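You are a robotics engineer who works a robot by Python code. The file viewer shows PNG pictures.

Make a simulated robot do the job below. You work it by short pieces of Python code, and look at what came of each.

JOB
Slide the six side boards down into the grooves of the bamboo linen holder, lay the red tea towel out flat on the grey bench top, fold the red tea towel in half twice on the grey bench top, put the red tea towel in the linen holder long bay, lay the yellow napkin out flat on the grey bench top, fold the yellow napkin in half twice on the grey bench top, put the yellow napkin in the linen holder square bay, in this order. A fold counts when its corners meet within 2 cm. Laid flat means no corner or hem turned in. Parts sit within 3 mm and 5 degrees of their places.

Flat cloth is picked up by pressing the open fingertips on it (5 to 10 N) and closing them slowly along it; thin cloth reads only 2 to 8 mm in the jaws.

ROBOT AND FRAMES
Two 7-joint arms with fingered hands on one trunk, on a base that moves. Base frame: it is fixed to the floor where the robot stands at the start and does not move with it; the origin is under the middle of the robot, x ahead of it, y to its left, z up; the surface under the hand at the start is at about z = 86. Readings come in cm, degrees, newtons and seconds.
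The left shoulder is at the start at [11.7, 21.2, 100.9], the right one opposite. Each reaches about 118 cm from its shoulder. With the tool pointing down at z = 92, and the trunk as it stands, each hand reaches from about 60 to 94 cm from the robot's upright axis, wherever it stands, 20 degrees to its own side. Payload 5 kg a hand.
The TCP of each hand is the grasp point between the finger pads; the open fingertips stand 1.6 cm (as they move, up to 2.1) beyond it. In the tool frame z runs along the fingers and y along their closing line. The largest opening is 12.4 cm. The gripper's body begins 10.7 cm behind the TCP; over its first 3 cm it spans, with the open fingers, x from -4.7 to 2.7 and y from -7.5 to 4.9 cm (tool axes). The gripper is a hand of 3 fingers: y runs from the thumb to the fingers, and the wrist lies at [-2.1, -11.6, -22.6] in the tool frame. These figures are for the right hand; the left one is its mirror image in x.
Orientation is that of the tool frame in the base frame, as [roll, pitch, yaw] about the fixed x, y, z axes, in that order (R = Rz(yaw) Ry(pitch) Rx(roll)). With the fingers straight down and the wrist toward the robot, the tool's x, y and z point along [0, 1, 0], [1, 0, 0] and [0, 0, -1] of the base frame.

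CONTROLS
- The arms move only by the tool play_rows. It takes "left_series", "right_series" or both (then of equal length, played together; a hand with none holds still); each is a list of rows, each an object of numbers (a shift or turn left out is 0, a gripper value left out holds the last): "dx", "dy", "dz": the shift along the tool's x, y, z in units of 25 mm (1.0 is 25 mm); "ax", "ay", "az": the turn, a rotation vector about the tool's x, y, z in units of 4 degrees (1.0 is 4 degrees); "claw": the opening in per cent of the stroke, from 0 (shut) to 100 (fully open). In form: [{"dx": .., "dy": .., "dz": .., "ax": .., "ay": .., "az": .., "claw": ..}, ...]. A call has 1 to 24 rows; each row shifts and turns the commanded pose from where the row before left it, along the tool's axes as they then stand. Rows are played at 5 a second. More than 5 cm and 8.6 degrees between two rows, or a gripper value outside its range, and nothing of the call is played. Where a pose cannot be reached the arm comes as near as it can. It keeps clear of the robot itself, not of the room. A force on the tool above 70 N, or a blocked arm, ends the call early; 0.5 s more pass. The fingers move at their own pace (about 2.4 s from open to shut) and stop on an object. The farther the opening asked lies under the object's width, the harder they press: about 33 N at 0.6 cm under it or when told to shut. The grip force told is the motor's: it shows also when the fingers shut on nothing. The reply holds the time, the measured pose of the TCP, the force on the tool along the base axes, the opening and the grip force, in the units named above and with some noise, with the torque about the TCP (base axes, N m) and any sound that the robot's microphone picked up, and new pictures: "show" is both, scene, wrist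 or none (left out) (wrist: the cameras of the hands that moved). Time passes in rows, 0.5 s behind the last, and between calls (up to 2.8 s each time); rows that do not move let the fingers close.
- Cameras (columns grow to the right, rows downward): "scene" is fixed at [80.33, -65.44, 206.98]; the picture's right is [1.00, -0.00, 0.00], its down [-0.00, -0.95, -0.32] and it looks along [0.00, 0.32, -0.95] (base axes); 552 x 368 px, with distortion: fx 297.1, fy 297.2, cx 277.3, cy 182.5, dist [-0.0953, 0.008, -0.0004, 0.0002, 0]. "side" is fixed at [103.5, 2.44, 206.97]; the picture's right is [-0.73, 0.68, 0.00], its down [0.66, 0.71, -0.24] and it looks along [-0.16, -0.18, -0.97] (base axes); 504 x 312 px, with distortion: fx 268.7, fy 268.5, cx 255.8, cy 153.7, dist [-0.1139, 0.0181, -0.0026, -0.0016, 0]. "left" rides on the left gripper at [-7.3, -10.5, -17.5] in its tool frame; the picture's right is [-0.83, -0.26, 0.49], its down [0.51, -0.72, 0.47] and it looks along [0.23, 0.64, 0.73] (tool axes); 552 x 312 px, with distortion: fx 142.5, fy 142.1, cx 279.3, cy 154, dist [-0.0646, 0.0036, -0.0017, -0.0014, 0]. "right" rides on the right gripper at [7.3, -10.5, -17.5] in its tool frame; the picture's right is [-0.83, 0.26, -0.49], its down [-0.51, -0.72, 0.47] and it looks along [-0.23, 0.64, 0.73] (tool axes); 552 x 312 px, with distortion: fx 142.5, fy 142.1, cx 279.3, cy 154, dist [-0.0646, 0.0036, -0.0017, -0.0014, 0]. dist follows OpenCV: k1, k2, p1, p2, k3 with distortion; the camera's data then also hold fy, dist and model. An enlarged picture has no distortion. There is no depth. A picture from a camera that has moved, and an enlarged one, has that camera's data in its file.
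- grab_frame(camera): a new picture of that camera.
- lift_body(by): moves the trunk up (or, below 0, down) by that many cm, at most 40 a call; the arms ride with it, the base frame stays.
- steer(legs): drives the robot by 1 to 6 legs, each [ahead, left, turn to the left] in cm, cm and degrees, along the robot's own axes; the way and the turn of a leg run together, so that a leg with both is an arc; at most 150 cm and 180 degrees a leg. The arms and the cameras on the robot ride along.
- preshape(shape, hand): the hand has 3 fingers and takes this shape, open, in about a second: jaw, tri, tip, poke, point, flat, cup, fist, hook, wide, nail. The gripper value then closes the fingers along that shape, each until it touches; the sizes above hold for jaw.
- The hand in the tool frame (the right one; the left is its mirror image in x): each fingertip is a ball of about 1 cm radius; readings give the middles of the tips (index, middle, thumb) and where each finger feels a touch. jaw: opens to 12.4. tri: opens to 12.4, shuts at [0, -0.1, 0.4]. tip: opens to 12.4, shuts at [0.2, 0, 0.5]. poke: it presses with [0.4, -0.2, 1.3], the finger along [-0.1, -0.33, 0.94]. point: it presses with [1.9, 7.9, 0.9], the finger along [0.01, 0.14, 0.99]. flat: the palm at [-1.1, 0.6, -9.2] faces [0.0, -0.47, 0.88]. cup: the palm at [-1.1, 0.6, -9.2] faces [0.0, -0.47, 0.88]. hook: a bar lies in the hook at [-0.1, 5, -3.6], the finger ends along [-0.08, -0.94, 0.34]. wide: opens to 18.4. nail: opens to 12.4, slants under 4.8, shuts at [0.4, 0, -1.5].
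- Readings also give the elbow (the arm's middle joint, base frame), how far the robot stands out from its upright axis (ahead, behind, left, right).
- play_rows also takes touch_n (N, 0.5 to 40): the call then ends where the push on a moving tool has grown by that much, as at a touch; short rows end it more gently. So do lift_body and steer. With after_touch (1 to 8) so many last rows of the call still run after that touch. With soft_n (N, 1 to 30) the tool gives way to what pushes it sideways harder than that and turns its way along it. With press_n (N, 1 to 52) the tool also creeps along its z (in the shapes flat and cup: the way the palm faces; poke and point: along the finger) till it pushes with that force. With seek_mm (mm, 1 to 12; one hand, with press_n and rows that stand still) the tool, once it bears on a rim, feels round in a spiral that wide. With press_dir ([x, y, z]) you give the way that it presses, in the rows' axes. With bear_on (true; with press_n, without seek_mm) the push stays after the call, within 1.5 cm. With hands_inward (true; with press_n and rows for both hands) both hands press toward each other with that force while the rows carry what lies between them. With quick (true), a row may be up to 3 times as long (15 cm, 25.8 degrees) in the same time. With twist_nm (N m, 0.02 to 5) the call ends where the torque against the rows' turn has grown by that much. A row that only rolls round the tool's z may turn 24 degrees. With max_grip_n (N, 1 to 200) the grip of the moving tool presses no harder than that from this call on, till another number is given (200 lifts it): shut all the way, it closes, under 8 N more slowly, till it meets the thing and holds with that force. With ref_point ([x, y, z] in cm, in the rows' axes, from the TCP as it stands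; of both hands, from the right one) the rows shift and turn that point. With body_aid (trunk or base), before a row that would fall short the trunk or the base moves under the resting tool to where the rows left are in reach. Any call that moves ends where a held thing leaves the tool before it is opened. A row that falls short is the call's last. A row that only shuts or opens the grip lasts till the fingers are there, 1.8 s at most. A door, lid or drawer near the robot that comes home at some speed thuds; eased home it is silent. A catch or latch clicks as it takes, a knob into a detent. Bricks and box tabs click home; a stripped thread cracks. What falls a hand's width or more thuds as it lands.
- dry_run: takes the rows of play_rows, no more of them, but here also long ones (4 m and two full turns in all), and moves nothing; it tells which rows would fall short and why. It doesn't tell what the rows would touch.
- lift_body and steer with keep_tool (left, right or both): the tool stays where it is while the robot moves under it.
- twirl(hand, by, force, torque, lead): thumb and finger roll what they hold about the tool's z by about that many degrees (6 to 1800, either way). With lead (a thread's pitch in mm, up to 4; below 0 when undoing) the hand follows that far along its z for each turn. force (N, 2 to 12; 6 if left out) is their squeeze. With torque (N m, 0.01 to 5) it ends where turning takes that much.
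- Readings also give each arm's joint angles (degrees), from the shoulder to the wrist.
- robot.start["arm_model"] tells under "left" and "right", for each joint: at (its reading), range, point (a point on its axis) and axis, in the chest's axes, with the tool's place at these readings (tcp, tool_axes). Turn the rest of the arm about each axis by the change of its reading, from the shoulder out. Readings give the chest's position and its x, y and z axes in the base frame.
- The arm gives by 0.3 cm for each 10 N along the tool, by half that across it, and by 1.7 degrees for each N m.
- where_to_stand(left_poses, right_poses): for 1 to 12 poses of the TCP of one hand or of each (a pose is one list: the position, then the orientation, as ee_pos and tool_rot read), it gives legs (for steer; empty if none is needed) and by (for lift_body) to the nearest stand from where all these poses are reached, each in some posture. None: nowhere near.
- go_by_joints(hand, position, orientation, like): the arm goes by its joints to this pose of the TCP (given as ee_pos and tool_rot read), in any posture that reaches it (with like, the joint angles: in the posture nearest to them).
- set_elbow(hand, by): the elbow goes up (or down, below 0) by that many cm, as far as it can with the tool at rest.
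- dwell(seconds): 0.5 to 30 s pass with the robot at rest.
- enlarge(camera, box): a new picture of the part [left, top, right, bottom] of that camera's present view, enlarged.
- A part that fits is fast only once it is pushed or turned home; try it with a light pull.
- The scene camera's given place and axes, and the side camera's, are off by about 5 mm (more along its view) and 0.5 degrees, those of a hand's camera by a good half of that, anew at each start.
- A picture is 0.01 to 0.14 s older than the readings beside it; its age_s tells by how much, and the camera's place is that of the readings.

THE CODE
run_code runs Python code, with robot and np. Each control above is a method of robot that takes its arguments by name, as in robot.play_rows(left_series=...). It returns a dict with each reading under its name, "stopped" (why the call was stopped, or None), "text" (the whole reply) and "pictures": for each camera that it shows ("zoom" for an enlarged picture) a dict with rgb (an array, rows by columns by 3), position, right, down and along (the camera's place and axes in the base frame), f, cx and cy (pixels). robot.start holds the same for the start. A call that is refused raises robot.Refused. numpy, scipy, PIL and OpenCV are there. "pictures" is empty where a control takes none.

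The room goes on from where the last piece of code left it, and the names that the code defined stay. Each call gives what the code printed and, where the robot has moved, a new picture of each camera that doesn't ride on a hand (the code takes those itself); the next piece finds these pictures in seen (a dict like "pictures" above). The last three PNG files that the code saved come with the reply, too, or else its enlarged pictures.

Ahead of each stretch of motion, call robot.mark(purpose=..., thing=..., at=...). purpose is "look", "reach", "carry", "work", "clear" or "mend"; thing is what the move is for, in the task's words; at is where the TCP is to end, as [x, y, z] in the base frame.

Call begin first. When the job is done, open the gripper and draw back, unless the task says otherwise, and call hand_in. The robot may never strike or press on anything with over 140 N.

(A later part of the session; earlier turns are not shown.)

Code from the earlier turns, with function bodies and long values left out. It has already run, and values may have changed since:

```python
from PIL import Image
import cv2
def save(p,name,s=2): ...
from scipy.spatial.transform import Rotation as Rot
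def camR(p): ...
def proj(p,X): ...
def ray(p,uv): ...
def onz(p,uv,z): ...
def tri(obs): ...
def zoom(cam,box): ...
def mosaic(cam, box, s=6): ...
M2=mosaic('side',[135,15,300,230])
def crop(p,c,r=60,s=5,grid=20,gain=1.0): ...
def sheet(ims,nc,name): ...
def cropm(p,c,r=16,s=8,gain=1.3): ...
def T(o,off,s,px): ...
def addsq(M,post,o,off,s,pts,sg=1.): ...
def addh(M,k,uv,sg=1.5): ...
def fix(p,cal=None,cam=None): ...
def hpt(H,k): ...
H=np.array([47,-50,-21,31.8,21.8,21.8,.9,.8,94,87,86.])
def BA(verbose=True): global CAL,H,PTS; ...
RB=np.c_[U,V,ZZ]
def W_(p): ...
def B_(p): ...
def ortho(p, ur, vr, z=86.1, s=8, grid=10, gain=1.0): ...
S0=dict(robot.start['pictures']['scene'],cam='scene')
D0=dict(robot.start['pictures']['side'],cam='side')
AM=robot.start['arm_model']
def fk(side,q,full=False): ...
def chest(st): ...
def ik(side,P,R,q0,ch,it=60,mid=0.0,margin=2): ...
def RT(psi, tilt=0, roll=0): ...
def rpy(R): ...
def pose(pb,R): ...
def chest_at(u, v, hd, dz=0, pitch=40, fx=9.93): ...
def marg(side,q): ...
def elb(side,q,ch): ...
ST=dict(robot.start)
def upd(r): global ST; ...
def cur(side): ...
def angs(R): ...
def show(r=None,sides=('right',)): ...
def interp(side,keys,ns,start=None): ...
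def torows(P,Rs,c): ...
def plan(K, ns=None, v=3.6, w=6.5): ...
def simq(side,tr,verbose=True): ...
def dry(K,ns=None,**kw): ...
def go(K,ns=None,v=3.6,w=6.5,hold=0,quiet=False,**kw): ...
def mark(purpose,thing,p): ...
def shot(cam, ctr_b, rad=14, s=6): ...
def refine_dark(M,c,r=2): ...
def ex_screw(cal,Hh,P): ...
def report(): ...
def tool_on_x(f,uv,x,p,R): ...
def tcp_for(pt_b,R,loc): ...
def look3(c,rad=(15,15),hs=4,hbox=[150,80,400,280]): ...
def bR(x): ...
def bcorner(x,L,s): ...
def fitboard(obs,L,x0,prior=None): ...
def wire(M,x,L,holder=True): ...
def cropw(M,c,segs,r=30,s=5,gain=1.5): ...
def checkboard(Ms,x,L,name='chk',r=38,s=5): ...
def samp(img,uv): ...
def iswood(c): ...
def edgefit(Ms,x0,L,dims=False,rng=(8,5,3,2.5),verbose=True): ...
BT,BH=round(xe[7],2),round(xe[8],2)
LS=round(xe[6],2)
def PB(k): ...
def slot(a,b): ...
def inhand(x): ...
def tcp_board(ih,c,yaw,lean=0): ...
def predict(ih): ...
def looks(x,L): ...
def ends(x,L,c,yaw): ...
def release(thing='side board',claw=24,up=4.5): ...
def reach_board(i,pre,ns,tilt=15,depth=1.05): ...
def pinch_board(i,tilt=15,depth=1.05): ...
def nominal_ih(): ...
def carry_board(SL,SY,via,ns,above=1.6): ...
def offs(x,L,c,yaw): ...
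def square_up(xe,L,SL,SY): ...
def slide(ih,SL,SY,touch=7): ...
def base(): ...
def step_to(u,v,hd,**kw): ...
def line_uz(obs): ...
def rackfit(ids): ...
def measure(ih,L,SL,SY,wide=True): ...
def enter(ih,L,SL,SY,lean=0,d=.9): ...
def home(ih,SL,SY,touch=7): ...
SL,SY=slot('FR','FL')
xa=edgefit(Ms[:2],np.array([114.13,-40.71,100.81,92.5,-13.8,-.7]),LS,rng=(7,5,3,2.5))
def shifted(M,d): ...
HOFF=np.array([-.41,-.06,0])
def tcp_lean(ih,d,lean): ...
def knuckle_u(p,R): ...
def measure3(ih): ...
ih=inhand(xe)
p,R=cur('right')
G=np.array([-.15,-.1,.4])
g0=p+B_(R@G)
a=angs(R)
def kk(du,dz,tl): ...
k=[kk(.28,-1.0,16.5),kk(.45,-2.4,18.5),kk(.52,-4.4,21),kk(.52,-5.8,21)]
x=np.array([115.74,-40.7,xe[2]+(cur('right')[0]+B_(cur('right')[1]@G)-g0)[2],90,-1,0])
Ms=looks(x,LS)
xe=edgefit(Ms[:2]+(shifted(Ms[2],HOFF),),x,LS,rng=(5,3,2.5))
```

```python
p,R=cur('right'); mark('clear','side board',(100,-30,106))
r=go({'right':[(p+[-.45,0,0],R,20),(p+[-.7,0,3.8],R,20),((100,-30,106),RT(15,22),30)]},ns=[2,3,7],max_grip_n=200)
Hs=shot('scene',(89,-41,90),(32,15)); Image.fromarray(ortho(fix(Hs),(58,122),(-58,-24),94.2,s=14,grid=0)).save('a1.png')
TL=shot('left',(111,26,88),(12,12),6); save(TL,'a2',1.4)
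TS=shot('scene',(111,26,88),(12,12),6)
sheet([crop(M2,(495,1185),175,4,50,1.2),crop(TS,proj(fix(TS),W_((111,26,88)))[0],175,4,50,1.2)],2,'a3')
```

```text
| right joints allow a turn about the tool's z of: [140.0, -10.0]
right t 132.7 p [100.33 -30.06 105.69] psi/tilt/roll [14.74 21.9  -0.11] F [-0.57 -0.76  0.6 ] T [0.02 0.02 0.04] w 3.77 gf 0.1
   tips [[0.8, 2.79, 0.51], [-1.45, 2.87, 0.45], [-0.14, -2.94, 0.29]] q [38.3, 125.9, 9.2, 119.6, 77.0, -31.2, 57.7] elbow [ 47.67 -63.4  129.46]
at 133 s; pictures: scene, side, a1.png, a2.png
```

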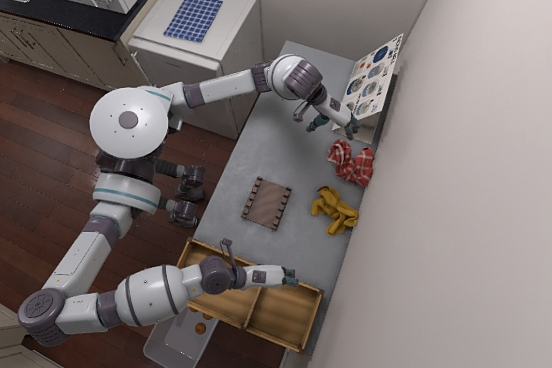

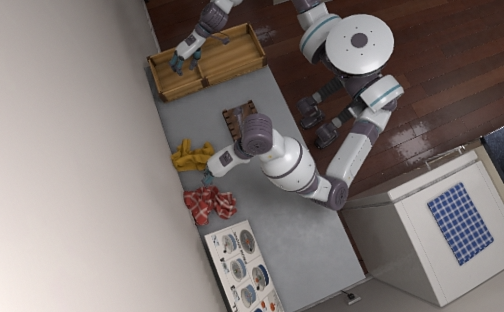

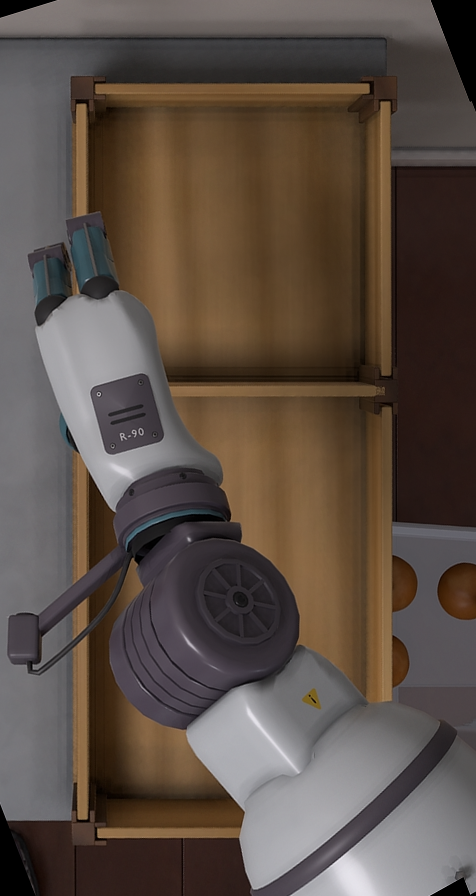

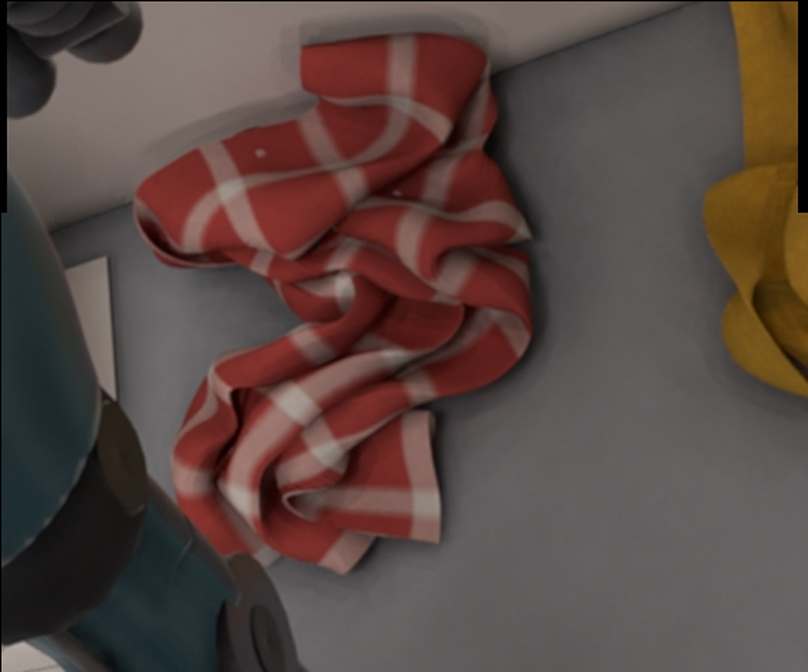

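```python
sheet([crop(M2,(495,1185),180,4,50,1.2),crop(TS,proj(fix(TS),W_((111,26,88)))[0],180,4,50,1.2)],2,'a3')
TR=shot('right',(111,26,88),(12,12),6); save(TR,'a2',2)
```

```text
at 133 s; pictures: none, as the robot has not moved
```

View /workdir/runs/start0/a3.png

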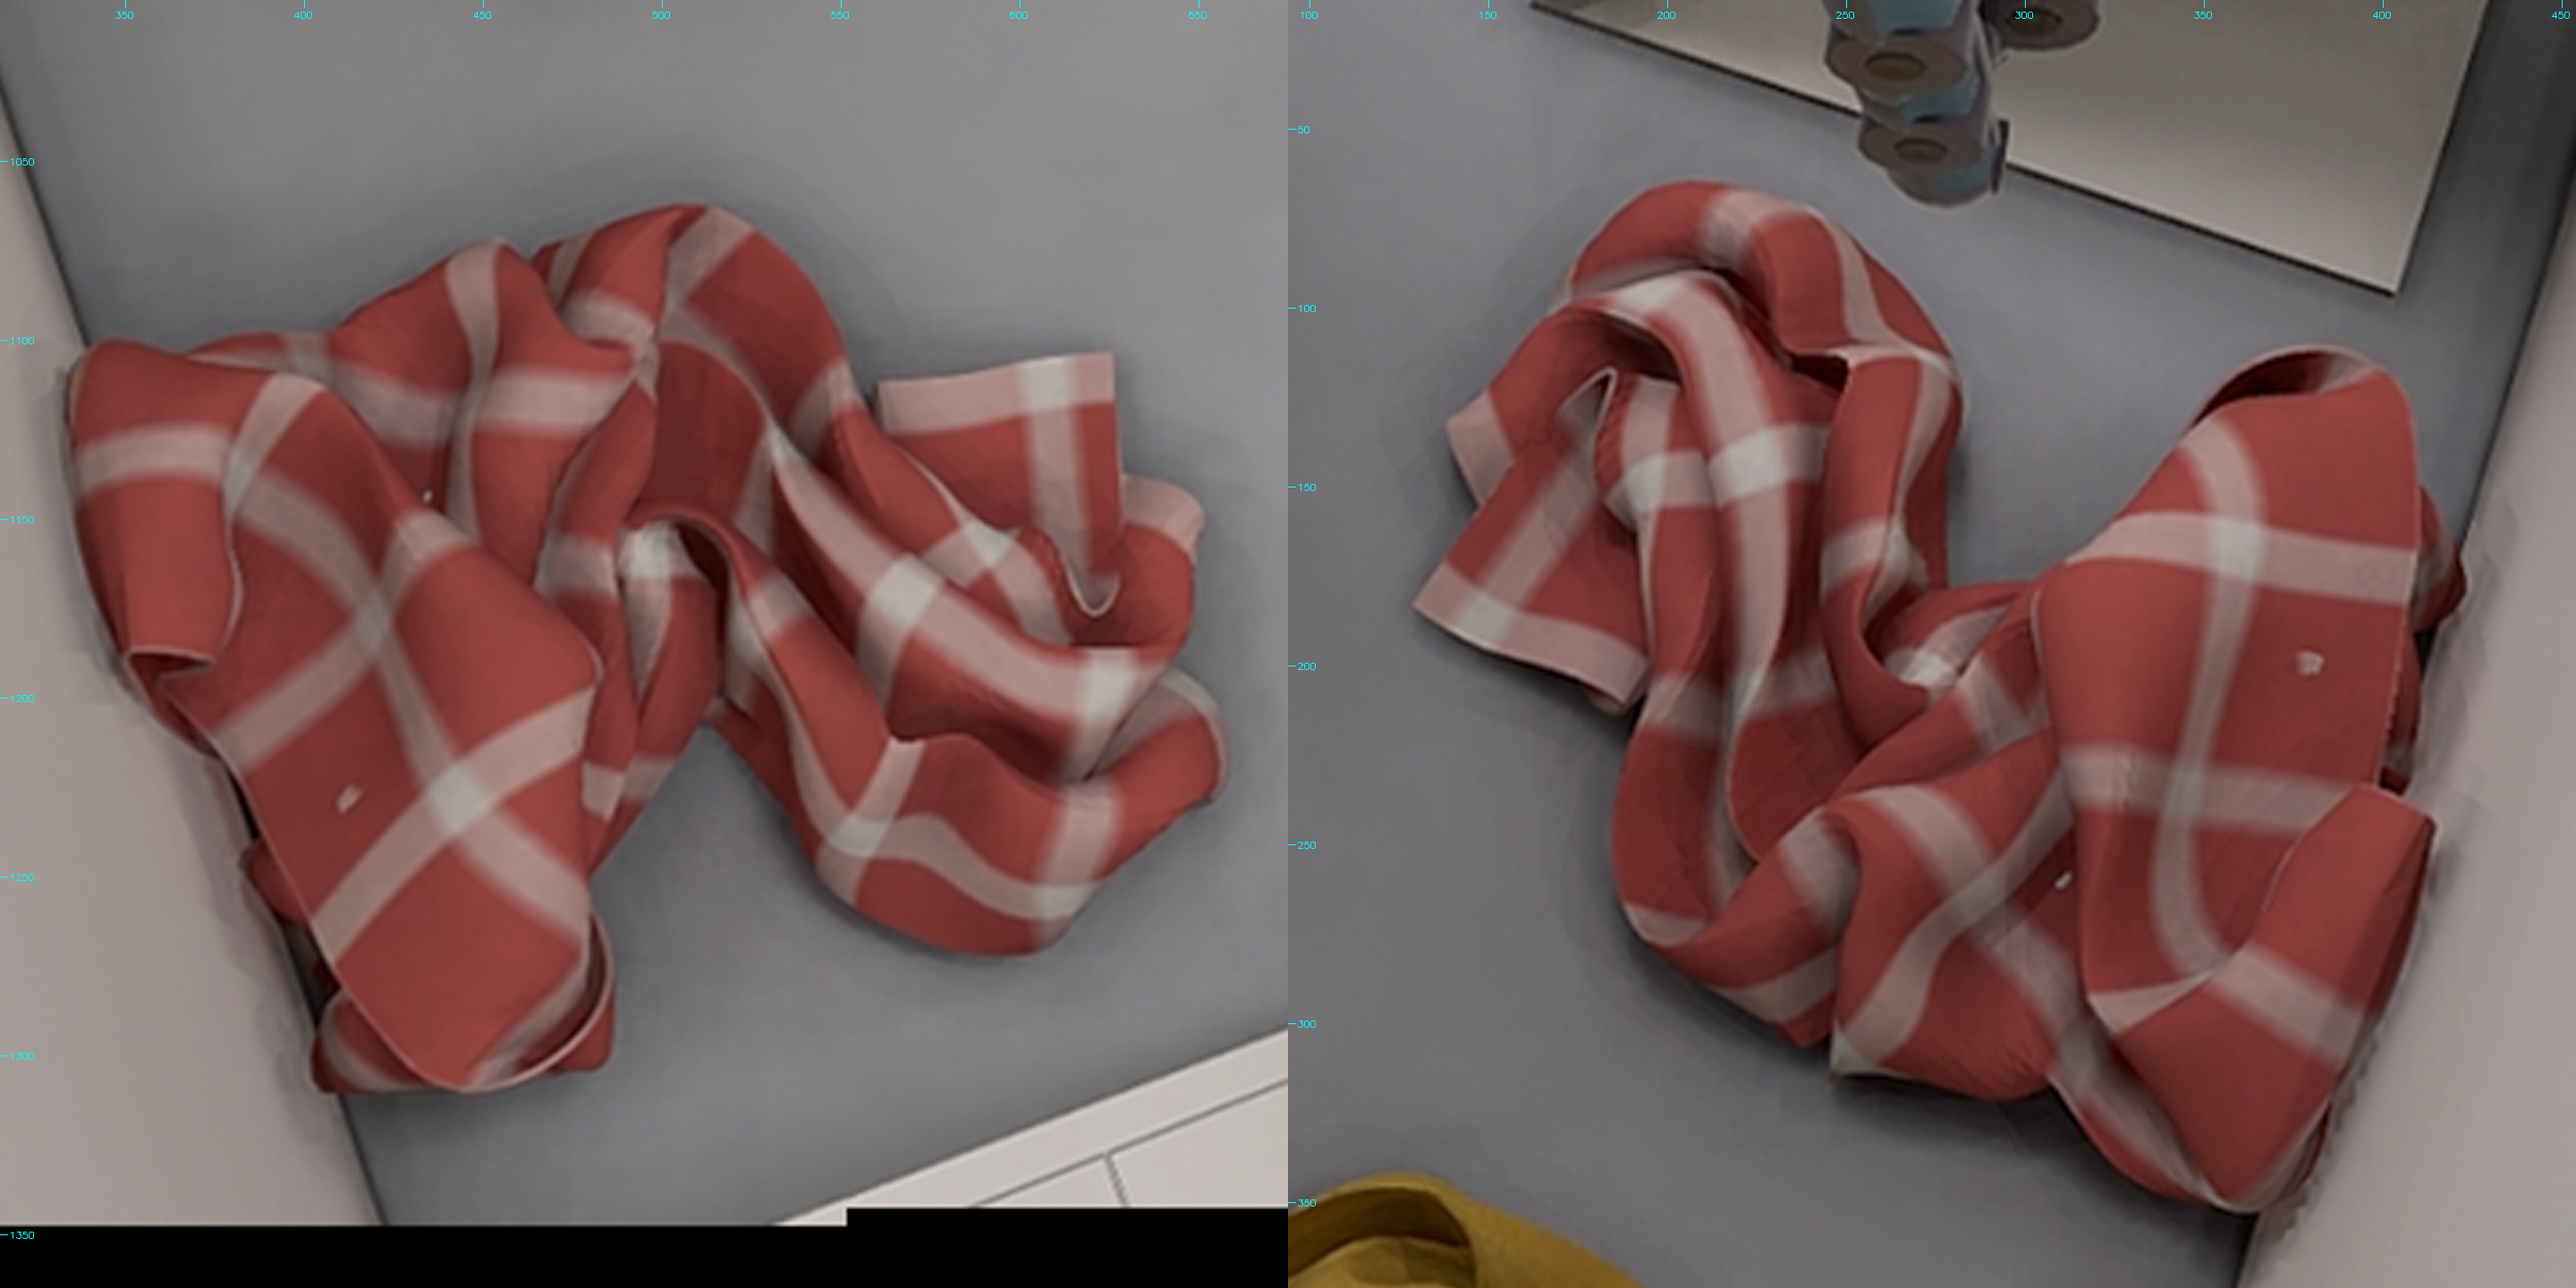

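View /workdir/runs/start0/a2.png

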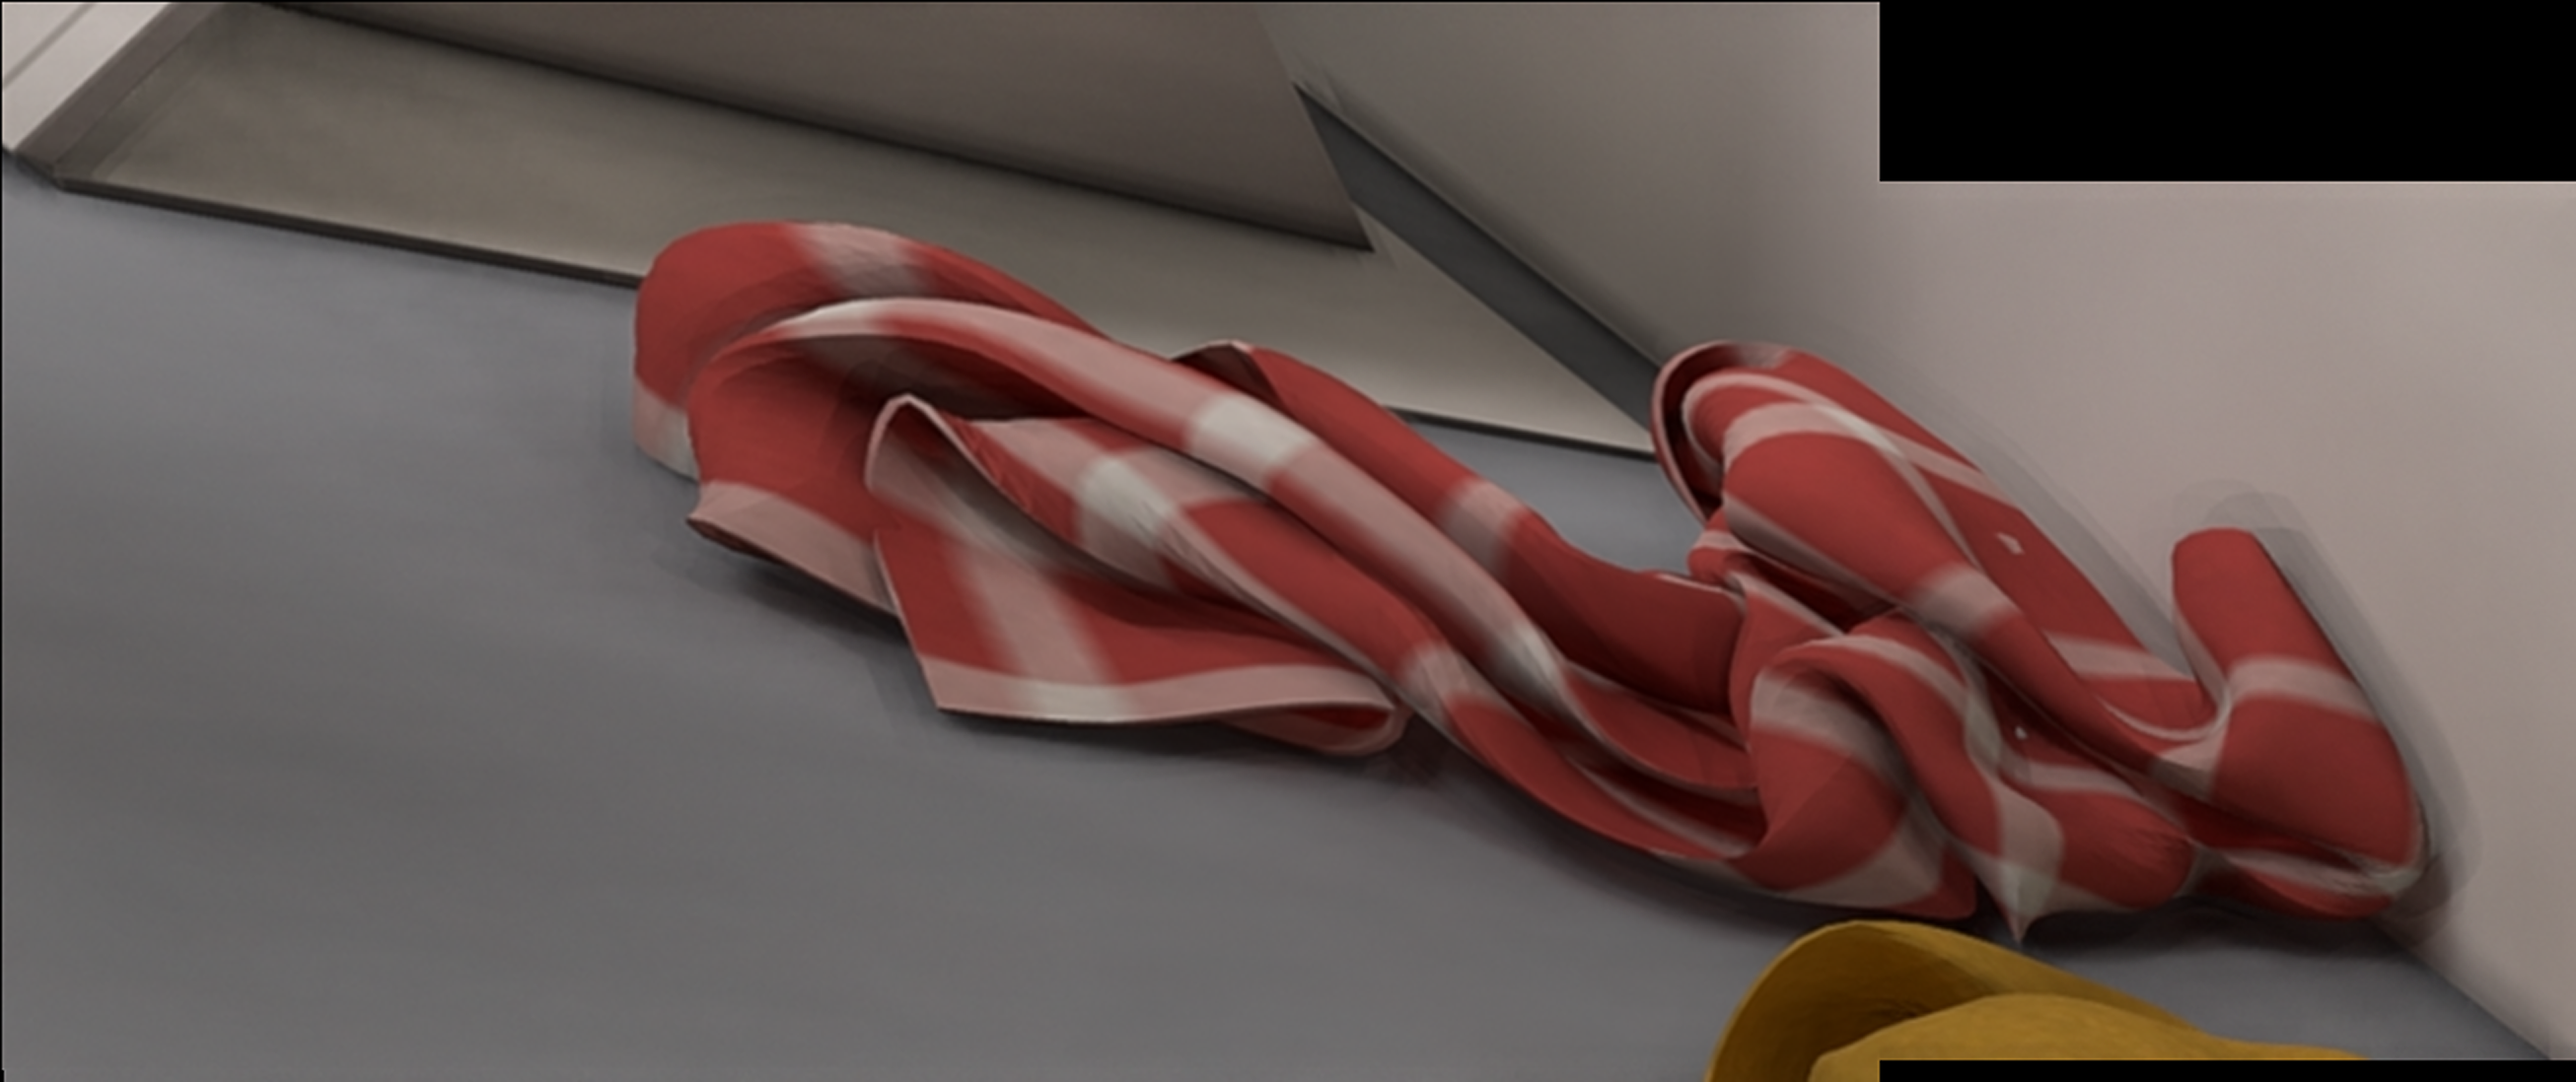

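```python
def flush(): pass
k2=2880/2576/4
def m2(p): return (315+p[0]*k2,1005+p[1]*k2)
cs=proj(fix(TS),W_((111,26,88)))[0]; ox,oy=int(cs[0]-180),int(cs[1]-180)
def ts(p): return (ox+(p[0]-1288)*k2,oy+p[1]*k2)
kr=2612/2576/2
for nm,a,b,c in [('A',(1113,353),(1412,605),(937,708)),('hem fold',(880,383),(1625,710),(1405,712)),('edge peak',(1097,612),(1608,370),(905,397)),('2nd tip',(1203,520),(1447,425),(688,520))]:
    X,e=tri([(fix(M2),m2(a)),(fix(TS),ts(b)),(fix(TR),np.array(c)*kr)]); print(nm,B_(X),np.round(e,2))
TRk={'right':np.array([30,100,30,100,80,-60,30.]),'left':None}
print(AM['left']['axis'][2],AM['right']['axis'][2])
QL0=np.array([30,100,-30,100,-80,-60,-30.])
def best_ik(side,p,R,ch):
    seeds=[[30,100,30,100,80,-60,30],[60,50,20,100,40,-80,10],[0,110,60,90,130,-70,-50],[40,40,0,100,0,-40,0]]
    out=None
    for s in seeds:
        s=np.array(s,float)
        if side=='left': s=s*SG
        q,e=ik(side,W_(p),R,s,ch,mid=.1,it=35)
        if e<.3:
            m=marg(side,q).min()
            if out is None or m>out[0]: out=(m,q,elb(side,q,ch))
    return out
qr=np.array([30,100,30,100,80,-60,30.]); Pr,Rr=fk('right',qr)
import itertools
res=[]
for sg in itertools.product([1,-1],repeat=3):
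    S=np.array([1,1,sg[0],1,sg[1],1,sg[2]]); Pl,Rl=fk('left',qr*S); res.append((np.linalg.norm(Pl*[1,-1,1]-Pr),S))
res.sort(key=lambda a:a[0]); print(res[:2]); SG=res[0][1]
print(ST['left_joint angles'])
```

```text
A [100.96  23.72  86.5 ] [0.02 0.07 0.09]
hem fold [105.64  22.59  87.72] [0.12 0.07 0.14]
edge peak [103.04  28.75  89.47] [0.13 0.11 0.2 ]
2nd tip [100.4   27.61  87.24] [0.11 0.16 0.11]
[-0.6511, -0.4097, -0.639] [-0.1523, -0.9776, 0.1454]
[(np.float64(0.009555327908317283), array([1, 1, 1, 1, 1, 1, 1])), (np.float64(4.81821411668086), array([ 1,  1,  1,  1,  1,  1, -1]))]
[134.6, 24.1, -43.6, 86.2, 55.0, -115.2, 41.7]
at 133 s; pictures: none, as the robot has not moved
```

```python
SG=np.ones(7)
tests=[('right',(103,25,87.5),32,0),('right',(78,25,142),32,40),('right',(92,12,120),40,20),('right',(65,12,87.5),45,0),('right',(95,12,88),45,0),
('left',(78,32,96),-60,60),('left',(92,58,120),-40,20),('left',(65,58,87.5),-45,0),('left',(95,58,88),-45,0)]
for dz,pt,fx in [(0,40,9.93),(15,25,7),(30,8,3)]:
  for (u,v,hd) in [(5,18,12),(12,18,12),(20,20,12),(12,20,20),(12,22,0)]:
    ch=chest_at(u,v,hd,dz,pt,fx); out=[]
    for s,p,psi,tl in tests:
        o=best_ik(s,p,RT(psi,tl),ch)
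        out.append('%3d/%3d'%(o[0],o[2][2]) if o else '   X   ')
    print((dz,u,v,hd),' '.join(out))
print('cabinet top',[B_(tri([(fix(S0),a),(fix(D0),b)])[0]) for a,b in [((218,63),(429,184))]])
```

```text
(0, 5, 18, 12)  24/ 85  17/113  19/ 98   4/ 82  22/ 83  31/ 72  23/103  27/112  24/ 89
(0, 12, 18, 12)  20/ 83  12/115  22/125    X     20/ 82  21/ 73  22/101  18/ 87  23/ 86
(0, 20, 20, 12)  15/ 81  13/135  29/122    X     25/118   9/ 74  23/121   7/102  22/ 84
(0, 12, 20, 20)  19/ 82  19/131  35/118    X     34/114  25/ 70  23/102  20/ 83  23/ 87
(0, 12, 22, 0)  23/ 84  19/115  20/ 99    X     21/ 83  13/ 79  29/119  11/ 90  26/113
(15, 5, 18, 12)  36/ 93  21/114  27/102   7/ 85  32/ 91  40/ 83  32/109  30/ 94  35/ 99
(15, 12, 18, 12)  30/ 89  16/117  24/101    X     30/ 89  30/ 82  31/106  21/ 99  34/ 96
(15, 20, 20, 12)  25/ 86  13/149  21/101    X     29/ 88  18/ 83  31/104  10/101  34/ 93
(15, 12, 20, 20)  29/ 88  18/145  29/134    X     33/ 90  33/ 82  32/107  23/ 92  34/ 96
(15, 12, 22, 0)  34/ 91  22/116  27/102   3/ 84  30/ 89  22/ 80  33/130  13/101  36/ 95
(30, 5, 18, 12)  34/105  21/114  39/108  19/ 96  53/106  47/116  43/117  42/105  32/112
(30, 12, 18, 12)  37/100  12/115  33/107  10/ 94  53/105  47/114  42/114  32/106  46/108
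(30, 20, 20, 12)  38/ 95   2/119  20/106    X     40/103  35/ 86  42/112  21/109  48/106
(30, 12, 20, 20)  42/ 98   8/115  29/117   7/111  49/104  42/116  42/115  35/103  39/109
(30, 12, 22, 0)  28/102  17/115  38/108  15/ 95  44/101  39/ 87  44/113  24/115  49/107
cabinet top [array([29.68, 52.65, 95.82])]
at 133 s; pictures: none, as the robot has not moved
```

```python
mark('reach','red tea towel',(103,25,87.5))
r=upd(robot.lift_body(by=28,keep_tool='both')); show(r,('right','left')); print(ST['chest position'],ST['chest axes'],ST['trunk travel left (down, up)'],ST['stands out'],base())
```

```text
right t 137.5 p [100.42 -30.03 105.46] psi/tilt/roll [14.6 21.8  0. ] F [1.24 1.23 0.1 ] T [ 0.    0.   -0.02] w 3.78 gf 0.1
   tips [[0.8, 2.79, 0.51], [-1.45, 2.87, 0.45], [-0.14, -2.94, 0.29]] q [-22.5, 115.1, 25.8, 117.5, 22.6, -33.2, 92.9] elbow [ 55.47 -66.2  141.86]
left t 137.5 p [ 98.77  19.72 117.38] psi/tilt/roll [11.8 -0.1  0. ] F [0.21 0.83 1.  ] T [-0.01  0.04  0.01] w 12.37 gf 0.0
   tips [[-0.95, 7.04, 0.37], [1.64, 7.25, 0.44], [-0.03, -7.24, 0.26]] q [96.8, 31.9, -53.5, 95.3, 47.8, -94.9, 46.9] elbow [ 56.54  44.18 119.45]
[19.03, -15.76, 129.68] [[0.9116, -0.1501, -0.3827], [0.1625, 0.9867, 0.0], [0.3776, -0.0622, 0.9239]] [-47.8, 8.5] [93.0, 26.0, 53.6, 73.4] [19.43 -8.56 11.4 ]
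at 137 s; pictures: scene, side
```

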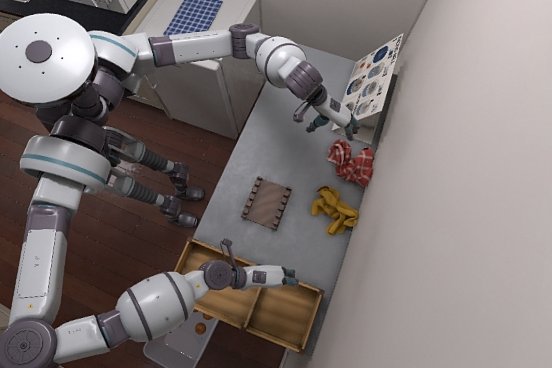

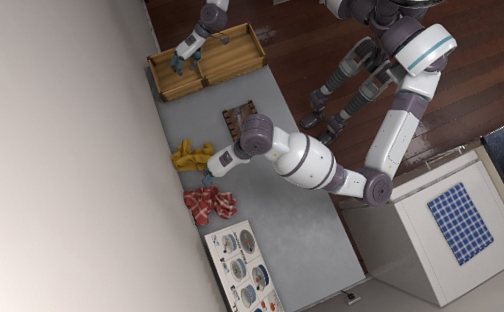

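```python
tests+= [('right',(112,-5,87.5),0,10),('right',(104,2,87.5),0,10),('left',(104,10,87.5),-30,10)]
for (u,v,hd) in [(5,18,12),(10,19,12),(10,22,5),(14,20,12)]:
    ch=chest_at(u,v,hd,27.55,22.5,4.1); out=[]
    for s,p,psi,tl in tests:
        o=best_ik(s,p,RT(psi,tl),ch)
        out.append('%3d/%3d'%(o[0],o[2][2]) if o else '   X   ')
    print((u,v,hd),' '.join(out))
r=step_to(9,19,11); show(r,('right','left')); print(ST['stands out'])
```

```text
(5, 18, 12)  36/102  22/115  37/107  16/101  43/100  44/ 90  40/115  39/104  40/110  46/101  45/ 95   8/110
(10, 19, 12)  39/ 98  15/116  35/106   9/ 99  42/ 98  45/115  40/113  31/104  44/106  48/ 97  45/ 93  13/104
(10, 22, 5)  34/100  18/115  36/106  12/100  42/ 98  40/112  41/112  26/106  44/104  44/ 99  43/ 94  19/102
(14, 20, 12)  40/ 96  10/117  29/105   4/ 97  41/ 97  39/ 87  40/111  25/104  43/104  50/ 95  43/ 91  16/100
leg [-4.9 29.1 -0.4] base [ 8.81 18.95 11.5 ]
right t 141.2 p [ 89.5   -3.16 105.62] psi/tilt/roll [14.3 21.9  0. ] F [-0.04 -0.45  0.2 ] T [-0.03 -0.04  0.01] w 3.78 gf 0.2
   tips [[0.8, 2.79, 0.51], [-1.45, 2.87, 0.45], [-0.14, -2.94, 0.29]] q [-22.4, 115.1, 25.7, 117.5, 22.7, -33.2, 92.9] elbow [ 44.43 -38.97 141.69]
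left t 141.2 p [ 88.39  46.63 117.5 ] psi/tilt/roll [11.5 -0.   0. ] F [-0.24  0.34 -0.2 ] T [ 0.   -0.03 -0.06] w 12.37 gf 0.0
   tips [[-0.95, 7.04, 0.37], [1.64, 7.25, 0.44], [-0.03, -7.24, 0.26]] q [96.9, 31.9, -53.5, 95.3, 47.8, -94.9, 46.9] elbow [ 46.36  71.14 119.85]
[93.0, 26.0, 53.6, 73.3]
at 141 s; pictures: scene, side
```

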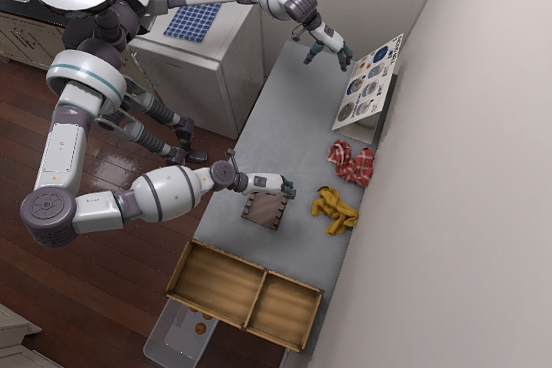

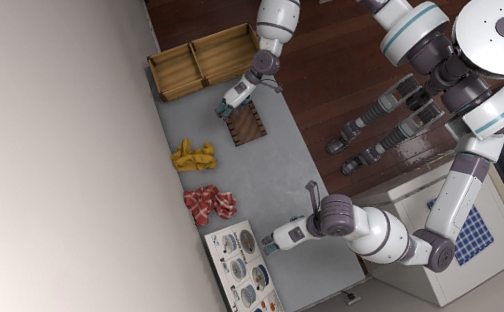

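```python
cA=np.array([100.96,23.72,86.2]); 
def dirv(psi): return np.array([np.cos(np.radians(psi)),np.sin(np.radians(psi)),0])
ph=cA+dirv(32)*1.0+[0,0,6.5]
K={'right':[((96,14,101),RT(25,10),27),(ph,RT(32,4),24)]}
dry(K); mark('reach','red tea towel',cA+dirv(32)*2.3+[0,0,1.3])
go(K,ns=[6,6],hold=1)
h=shot('right',cA+dirv(32)*3+[0,0,1],(7,7),5); s1=shot('scene',cA+dirv(32)*3,(8,8))
def ov(M,pts,col=(0,255,0),r=3):
    im=M['rgb'].copy()
    for uv in proj(fix(M),np.array([W_(p) for p in pts])): cv2.circle(im,(int(round(uv[0])),int(round(uv[1]))),r,col,1)
    return im
save(ov(h,[cA+dirv(32)*t+[0,0,.3+.25*t] for t in range(0,7)]),'b1',1.5)
```

```text
ns [6 5]
right sim: max err 0.93 min margin 2 elbow zmin 130 end q [-64. 145.  66.  80.  70. -32.  41.] elbow [ 63.96 -16.73 130.  ]
every row is in reach
right fingertips at the last pose, as now bent (base frame): [[106.4, -12.9, 92.3], [106.9, -15.1, 92.3], [100.9, -14.8, 92.1]]
  | right joints allow a turn about the tool's z of: [10.0, -10.0]
right t 143.9 p [101.86  24.04  92.54] psi/tilt/roll [31.99  4.    0.1 ] F [0.19 0.07 0.4 ] T [-0.03 -0.03 -0.03] w 3.02 gf 0.0
   tips [[0.86, 2.39, 0.56], [-1.59, 2.34, 0.54], [0.07, -2.63, 0.25]] q [-63.8, 146.9, 64.3, 77.4, 72.2, -31.7, 39.6] elbow [ 64.29 -15.35 130.5 ]
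at 144 s; pictures: scene, side, b1.png
```

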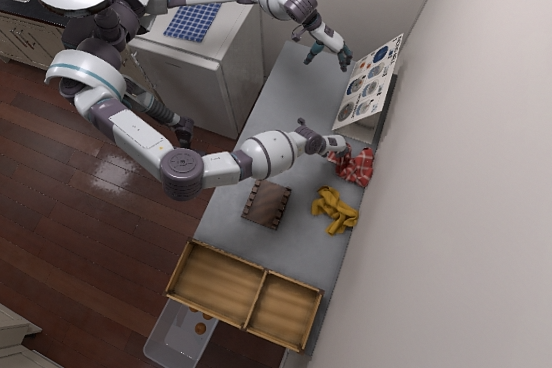

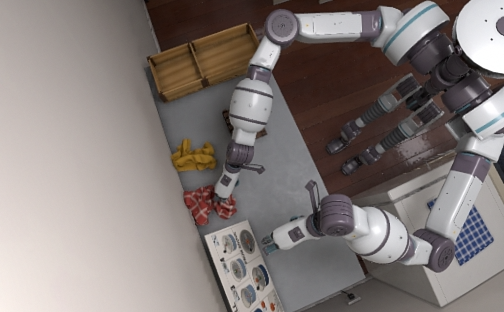

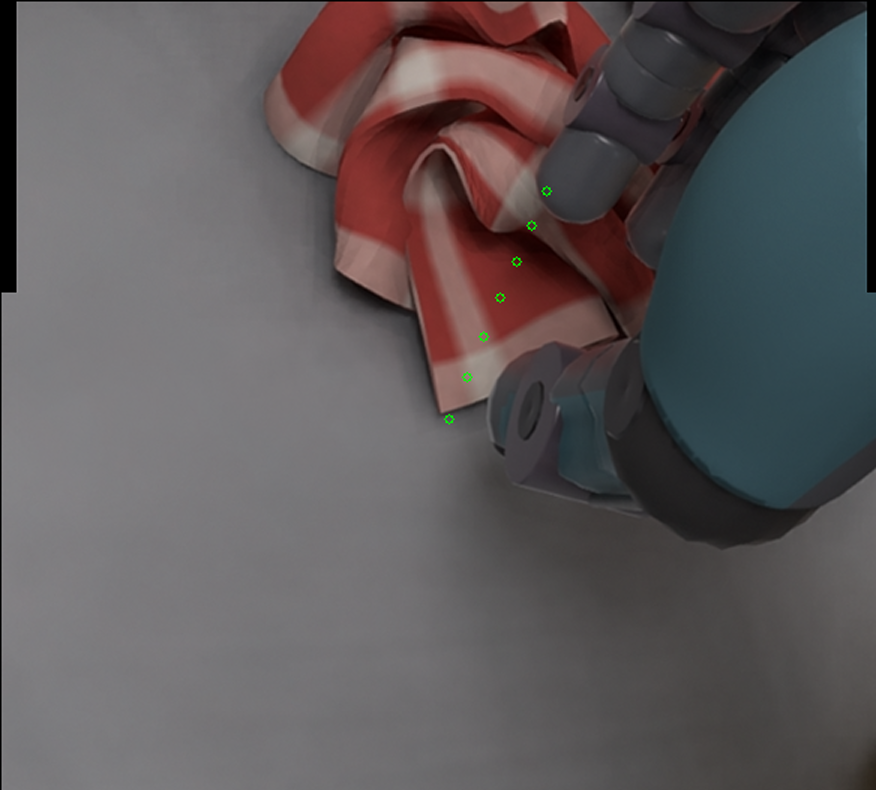

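```python
r=upd(robot.set_elbow(hand='right',by=-20)); show(r)
R1=RT(32,6); d=dirv(32); cA2=cA+[-.05,.2,0]
k=[(cA2+d*.9+[0,0,2.7],R1),(cA2+d*2.6+[0,0,2.0],R1),(cA2+d*2.7+[0,0,.9],R1)]
r=go({'right':k},ns=[6,4,4],touch_n=4)
h=shot('right',cA+dirv(32)*3+[0,0,1],(5,5),5); save(h,'b1',1.3)
```

```text
| right hand out of reach, approached as far as the arm can: row 1
right t 144.8 p [101.8   24.36  92.63] psi/tilt/roll [31.99  4.1   0.1 ] F [ 0.93 -0.18  0.5 ] T [ 0.01 -0.04 -0.01] w 3.07 gf 0.2
   tips [[0.82, 2.48, 0.51], [-1.59, 2.34, 0.54], [0.07, -2.63, 0.25]] q [-66.3, 145.7, 69.3, 77.7, 70.0, -34.3, 38.3] elbow [ 64.21 -16.2  128.59]
  | right hand out of reach, approached as far as the arm can: row 7 (row 7: joint 1, 2 at its end (1 is at the shoulder); short by 0.5 cm and 0.0 degrees)
  | right joints allow a turn about the tool's z of: [0.0, 0.0]
right t 146.9 p [101.62  24.21  89.04] psi/tilt/roll [31.92  6.1  -0.2 ] F [ 0.51 -0.77 -0.3 ] T [ 0.02 -0.02  0.01] w 3.07 gf 0.2
   tips [[0.82, 2.48, 0.51], [-1.59, 2.34, 0.54], [0.07, -2.63, 0.25]] q [-66.8, 146.5, 64.8, 77.8, 63.6, -29.1, 45.9] elbow [ 64.51 -15.83 127.95]
at 147 s; pictures: scene, side, b1.png
```

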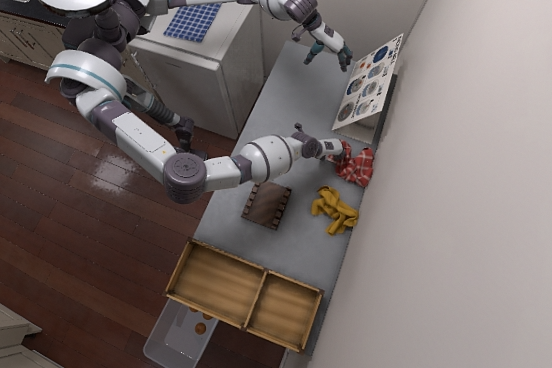

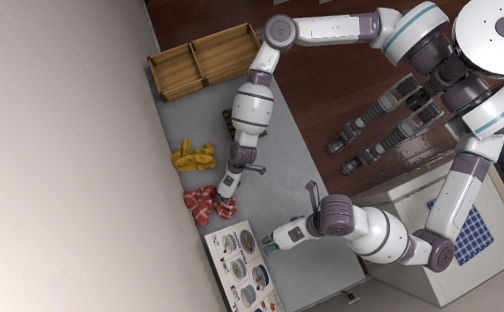

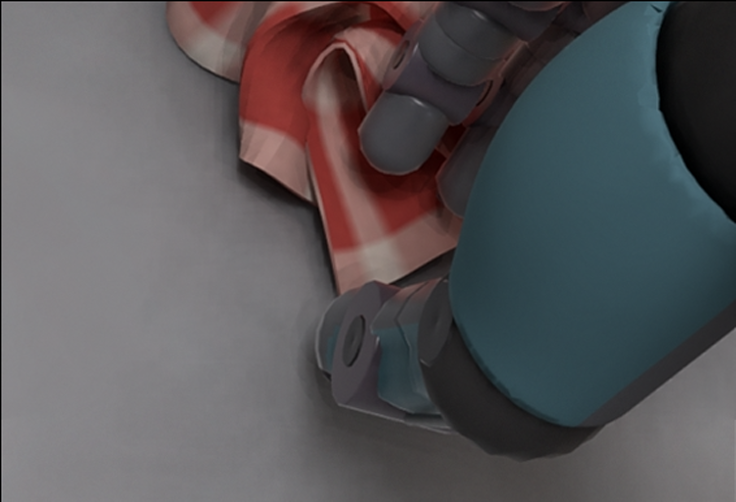

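```python
ch=chest(ST); qc=np.array(ST['right_joint angles'])
def tcpq(side,q): 
    P,R,pts,_=fk(side,q,True); return B_(ch[1]@P+ch[0]),B_(ch[1]@pts[3]+ch[0]),ch[1]@R
pg=cA+dirv(32)*.5+[0,0,10]
sols=[]
for seed in ([60,50,20,80,40,-60,10],[70,40,-10,80,60,-60,10],[80,50,-30,80,80,-60,10],[40,60,30,80,40,-60,30]):
    q,e=ik('right',W_(pg),RT(32,6),seed,ch,mid=.02,it=30); print(q.round(0),round(e,2),tcpq('right',q)[1]); sols.append(q)
for ps in [(101.6,24.2,98),(94,14,102),(88,5,104)]:
    q=qc.copy(); p0,R0_=cur('right')
    for t in np.linspace(0,1,8): q,e=ik('right',W_(p0+(np.array(ps)-p0)*t),R0_,q,ch,it=20,margin=0)
    print(ps,q.round(0),round(e,2))
    for qg in sols[:2]:
        P=np.array([tcpq('right',q+(qg-q)*t)[0] for t in np.linspace(0,1,21)]); print('   lin swing min',P.min(0),'max',P.max(0))
```

```text
[ 70.  20. -28.  81.  34. -74.   4.] 0.0 [ 56.68  -7.76 100.33]
[ 73.  25. -37.  81.  40. -69.  10.] 0.0 [ 57.92 -11.32 103.25]
[ 81.  32. -53.  81.  48. -62.  18.] 0.0 [ 59.77 -15.69 108.96]
[ 73.  24. -36.  81.  39. -70.  10.] 0.0 [ 57.81 -11.02 102.96]
(101.6, 24.2, 98) [-59. 145.  64.  82.  71. -33.  42.] 0.02
   lin swing min [ 85.34 -57.69  79.54] max [108.7   24.2  117.24]
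   lin swing min [ 86.49 -56.16  80.74] max [108.64  24.2  116.89]
(94, 14, 102) [-53. 129.  62. 100.  67. -36.  43.] 0.0
   lin swing min [ 86.18 -48.21  81.41] max [101.38  23.99 112.29]
   lin swing min [ 87.17 -46.35  82.41] max [101.38  23.99 111.67]
(88, 5, 104) [-47. 116.  60. 110.  69. -38.  37.] 0.0
   lin swing min [ 85.53 -41.28  82.39] max [101.38  23.99 108.75]
   lin swing min [ 86.21 -39.11  83.33] max [101.38  23.99 108.13]
at 147 s; pictures: none, as the robot has not moved
```

```python
mark('mend','red tea towel',(88,8,112))
p,R=cur('right')
r=go({'right':[(p+[-1.2,-.8,4],R),((80,-4,114),RT(25,15))]},ns=[3,10])
qg,e=ik('right',W_((88,8,112)),RT(30,12),[70,35,-25,100,40,-70,10],chest(ST),mid=.02); print(qg,e)
try:
    r=upd(robot.go_by_joints(hand='right',position=[float(a) for a in W_((88,8,112))],orientation=rpy(RT(30,12)),like=[float(a) for a in qg])); show(r)
except robot.Refused as ex: print('refused',ex)
```

```text
| right joints allow a turn about the tool's z of: [130.0, -200.0]
right t 150.4 p [ 80.26  -4.04 113.93] psi/tilt/roll [25.17 15.    0.1 ] F [ 0.74 -0.25  0.6 ] T [ 0.04 -0.    0.01] w 3.07 gf 0.1
   tips [[0.82, 2.48, 0.51], [-1.59, 2.34, 0.54], [0.07, -2.63, 0.25]] q [-31.8, 95.5, 58.2, 125.6, 65.6, -46.0, 38.2] elbow [ 35.41 -45.58 131.48]
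[ 64.72  44.25 -19.63 113.74  50.58 -82.6   16.82] 0.0001613367726878921
right t 157.3 p [ 87.97   8.03 111.91] psi/tilt/roll [30.1 12.   0. ] F [0.32 0.55 0.  ] T [-0.02 -0.02  0.  ] w 3.07 gf 0.0
   tips [[0.82, 2.48, 0.51], [-1.59, 2.34, 0.54], [0.07, -2.63, 0.25]] q [75.2, 56.8, -38.9, 113.6, 57.2, -69.7, 26.0] elbow [ 49.97 -33.99 114.36]
at 157 s; pictures: scene, side
```

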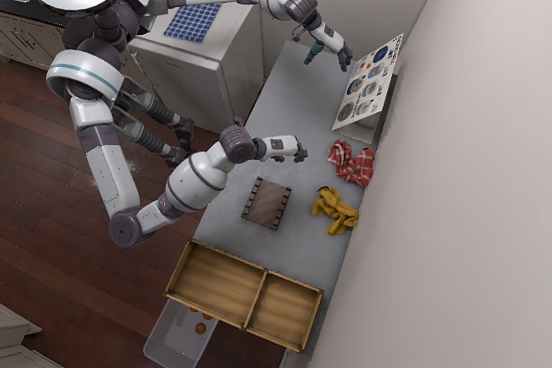

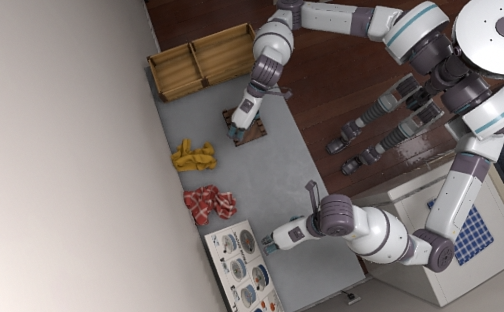

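```python
mark('reach','red tea towel',cA+dirv(32)*2.7+[0,0,1.3])
R1=RT(32,6); d=dirv(32)
r=go({'right':[((97,20,98),RT(32,8)),(cA+d*.9+[0,0,4.2],R1)]},ns=[6,5],hold=1)
h=shot('right',cA+dirv(32)*3+[0,0,1],(5,5),5); save(ov(h,[cA+dirv(32)*t+[0,0,.3+.25*t] for t in range(0,7)]),'b1',1.2)
```

```text
| right joints allow a turn about the tool's z of: [140.0, -90.0]
right t 159.9 p [101.8   24.16  90.47] psi/tilt/roll [32.09  6.1   0.1 ] F [-0.51 -0.63 -0.4 ] T [0.01 0.   0.03] w 3.07 gf 0.1
   tips [[0.82, 2.48, 0.51], [-1.59, 2.34, 0.54], [0.07, -2.63, 0.25]] q [77.1, 30.0, -51.0, 78.3, 45.0, -58.5, 16.1] elbow [ 58.64 -14.75 105.58]
at 160 s; pictures: scene, side, b1.png
```

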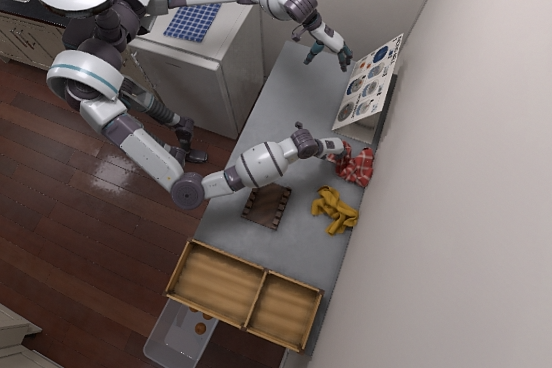

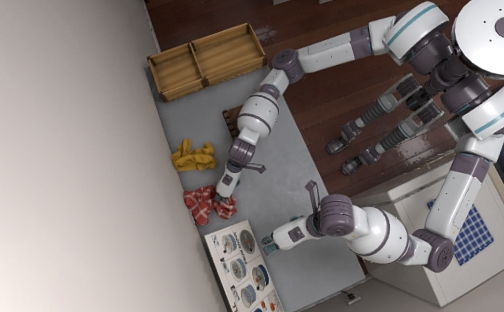

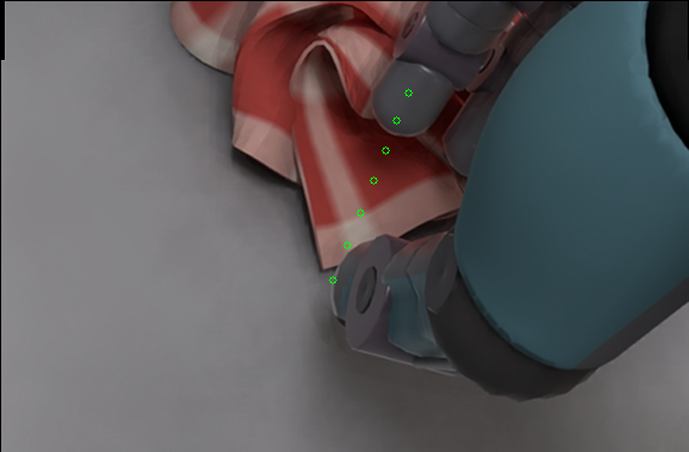

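```python
cA2=cA+[.05,.42,0]
k=[(cA2+d*1.1+[0,0,2.7],R1),(cA2+d*2.8+[0,0,2.0],R1),(cA2+d*2.95+[0,0,.7],R1)]
r=go({'right':k},ns=[3,4,4],touch_n=4)
h=shot('right',cA+dirv(32)*3+[0,0,1],(5,5),5); save(h,'b1',1.2)
```

```text
STOPPED: stopped in row 9 (right hand): the force on the tool changed by as much as was asked; the commanded pose now lies on the row's line, as far along as the tool got
  | right joints allow a turn about the tool's z of: [130.0, -80.0]
  | stopped in row 9 (right hand): the force on the tool changed by as much as was asked; the commanded pose now lies on the row's line, as far along as the tool got
right t 162.4 p [103.38  25.5   88.29] psi/tilt/roll [32.09  6.1   0.1 ] F [ 1.59 -0.24  0.8 ] T [ 0.02  0.01 -0.01] w 3.08 gf 0.1
   tips [[0.82, 2.48, 0.51], [-1.56, 2.51, 0.47], [0.07, -2.63, 0.25]] q [77.3, 27.0, -51.4, 73.1, 44.2, -56.1, 14.4] elbow [ 59.16 -12.17 105.14]
at 162 s; pictures: scene, side, b1.png
```

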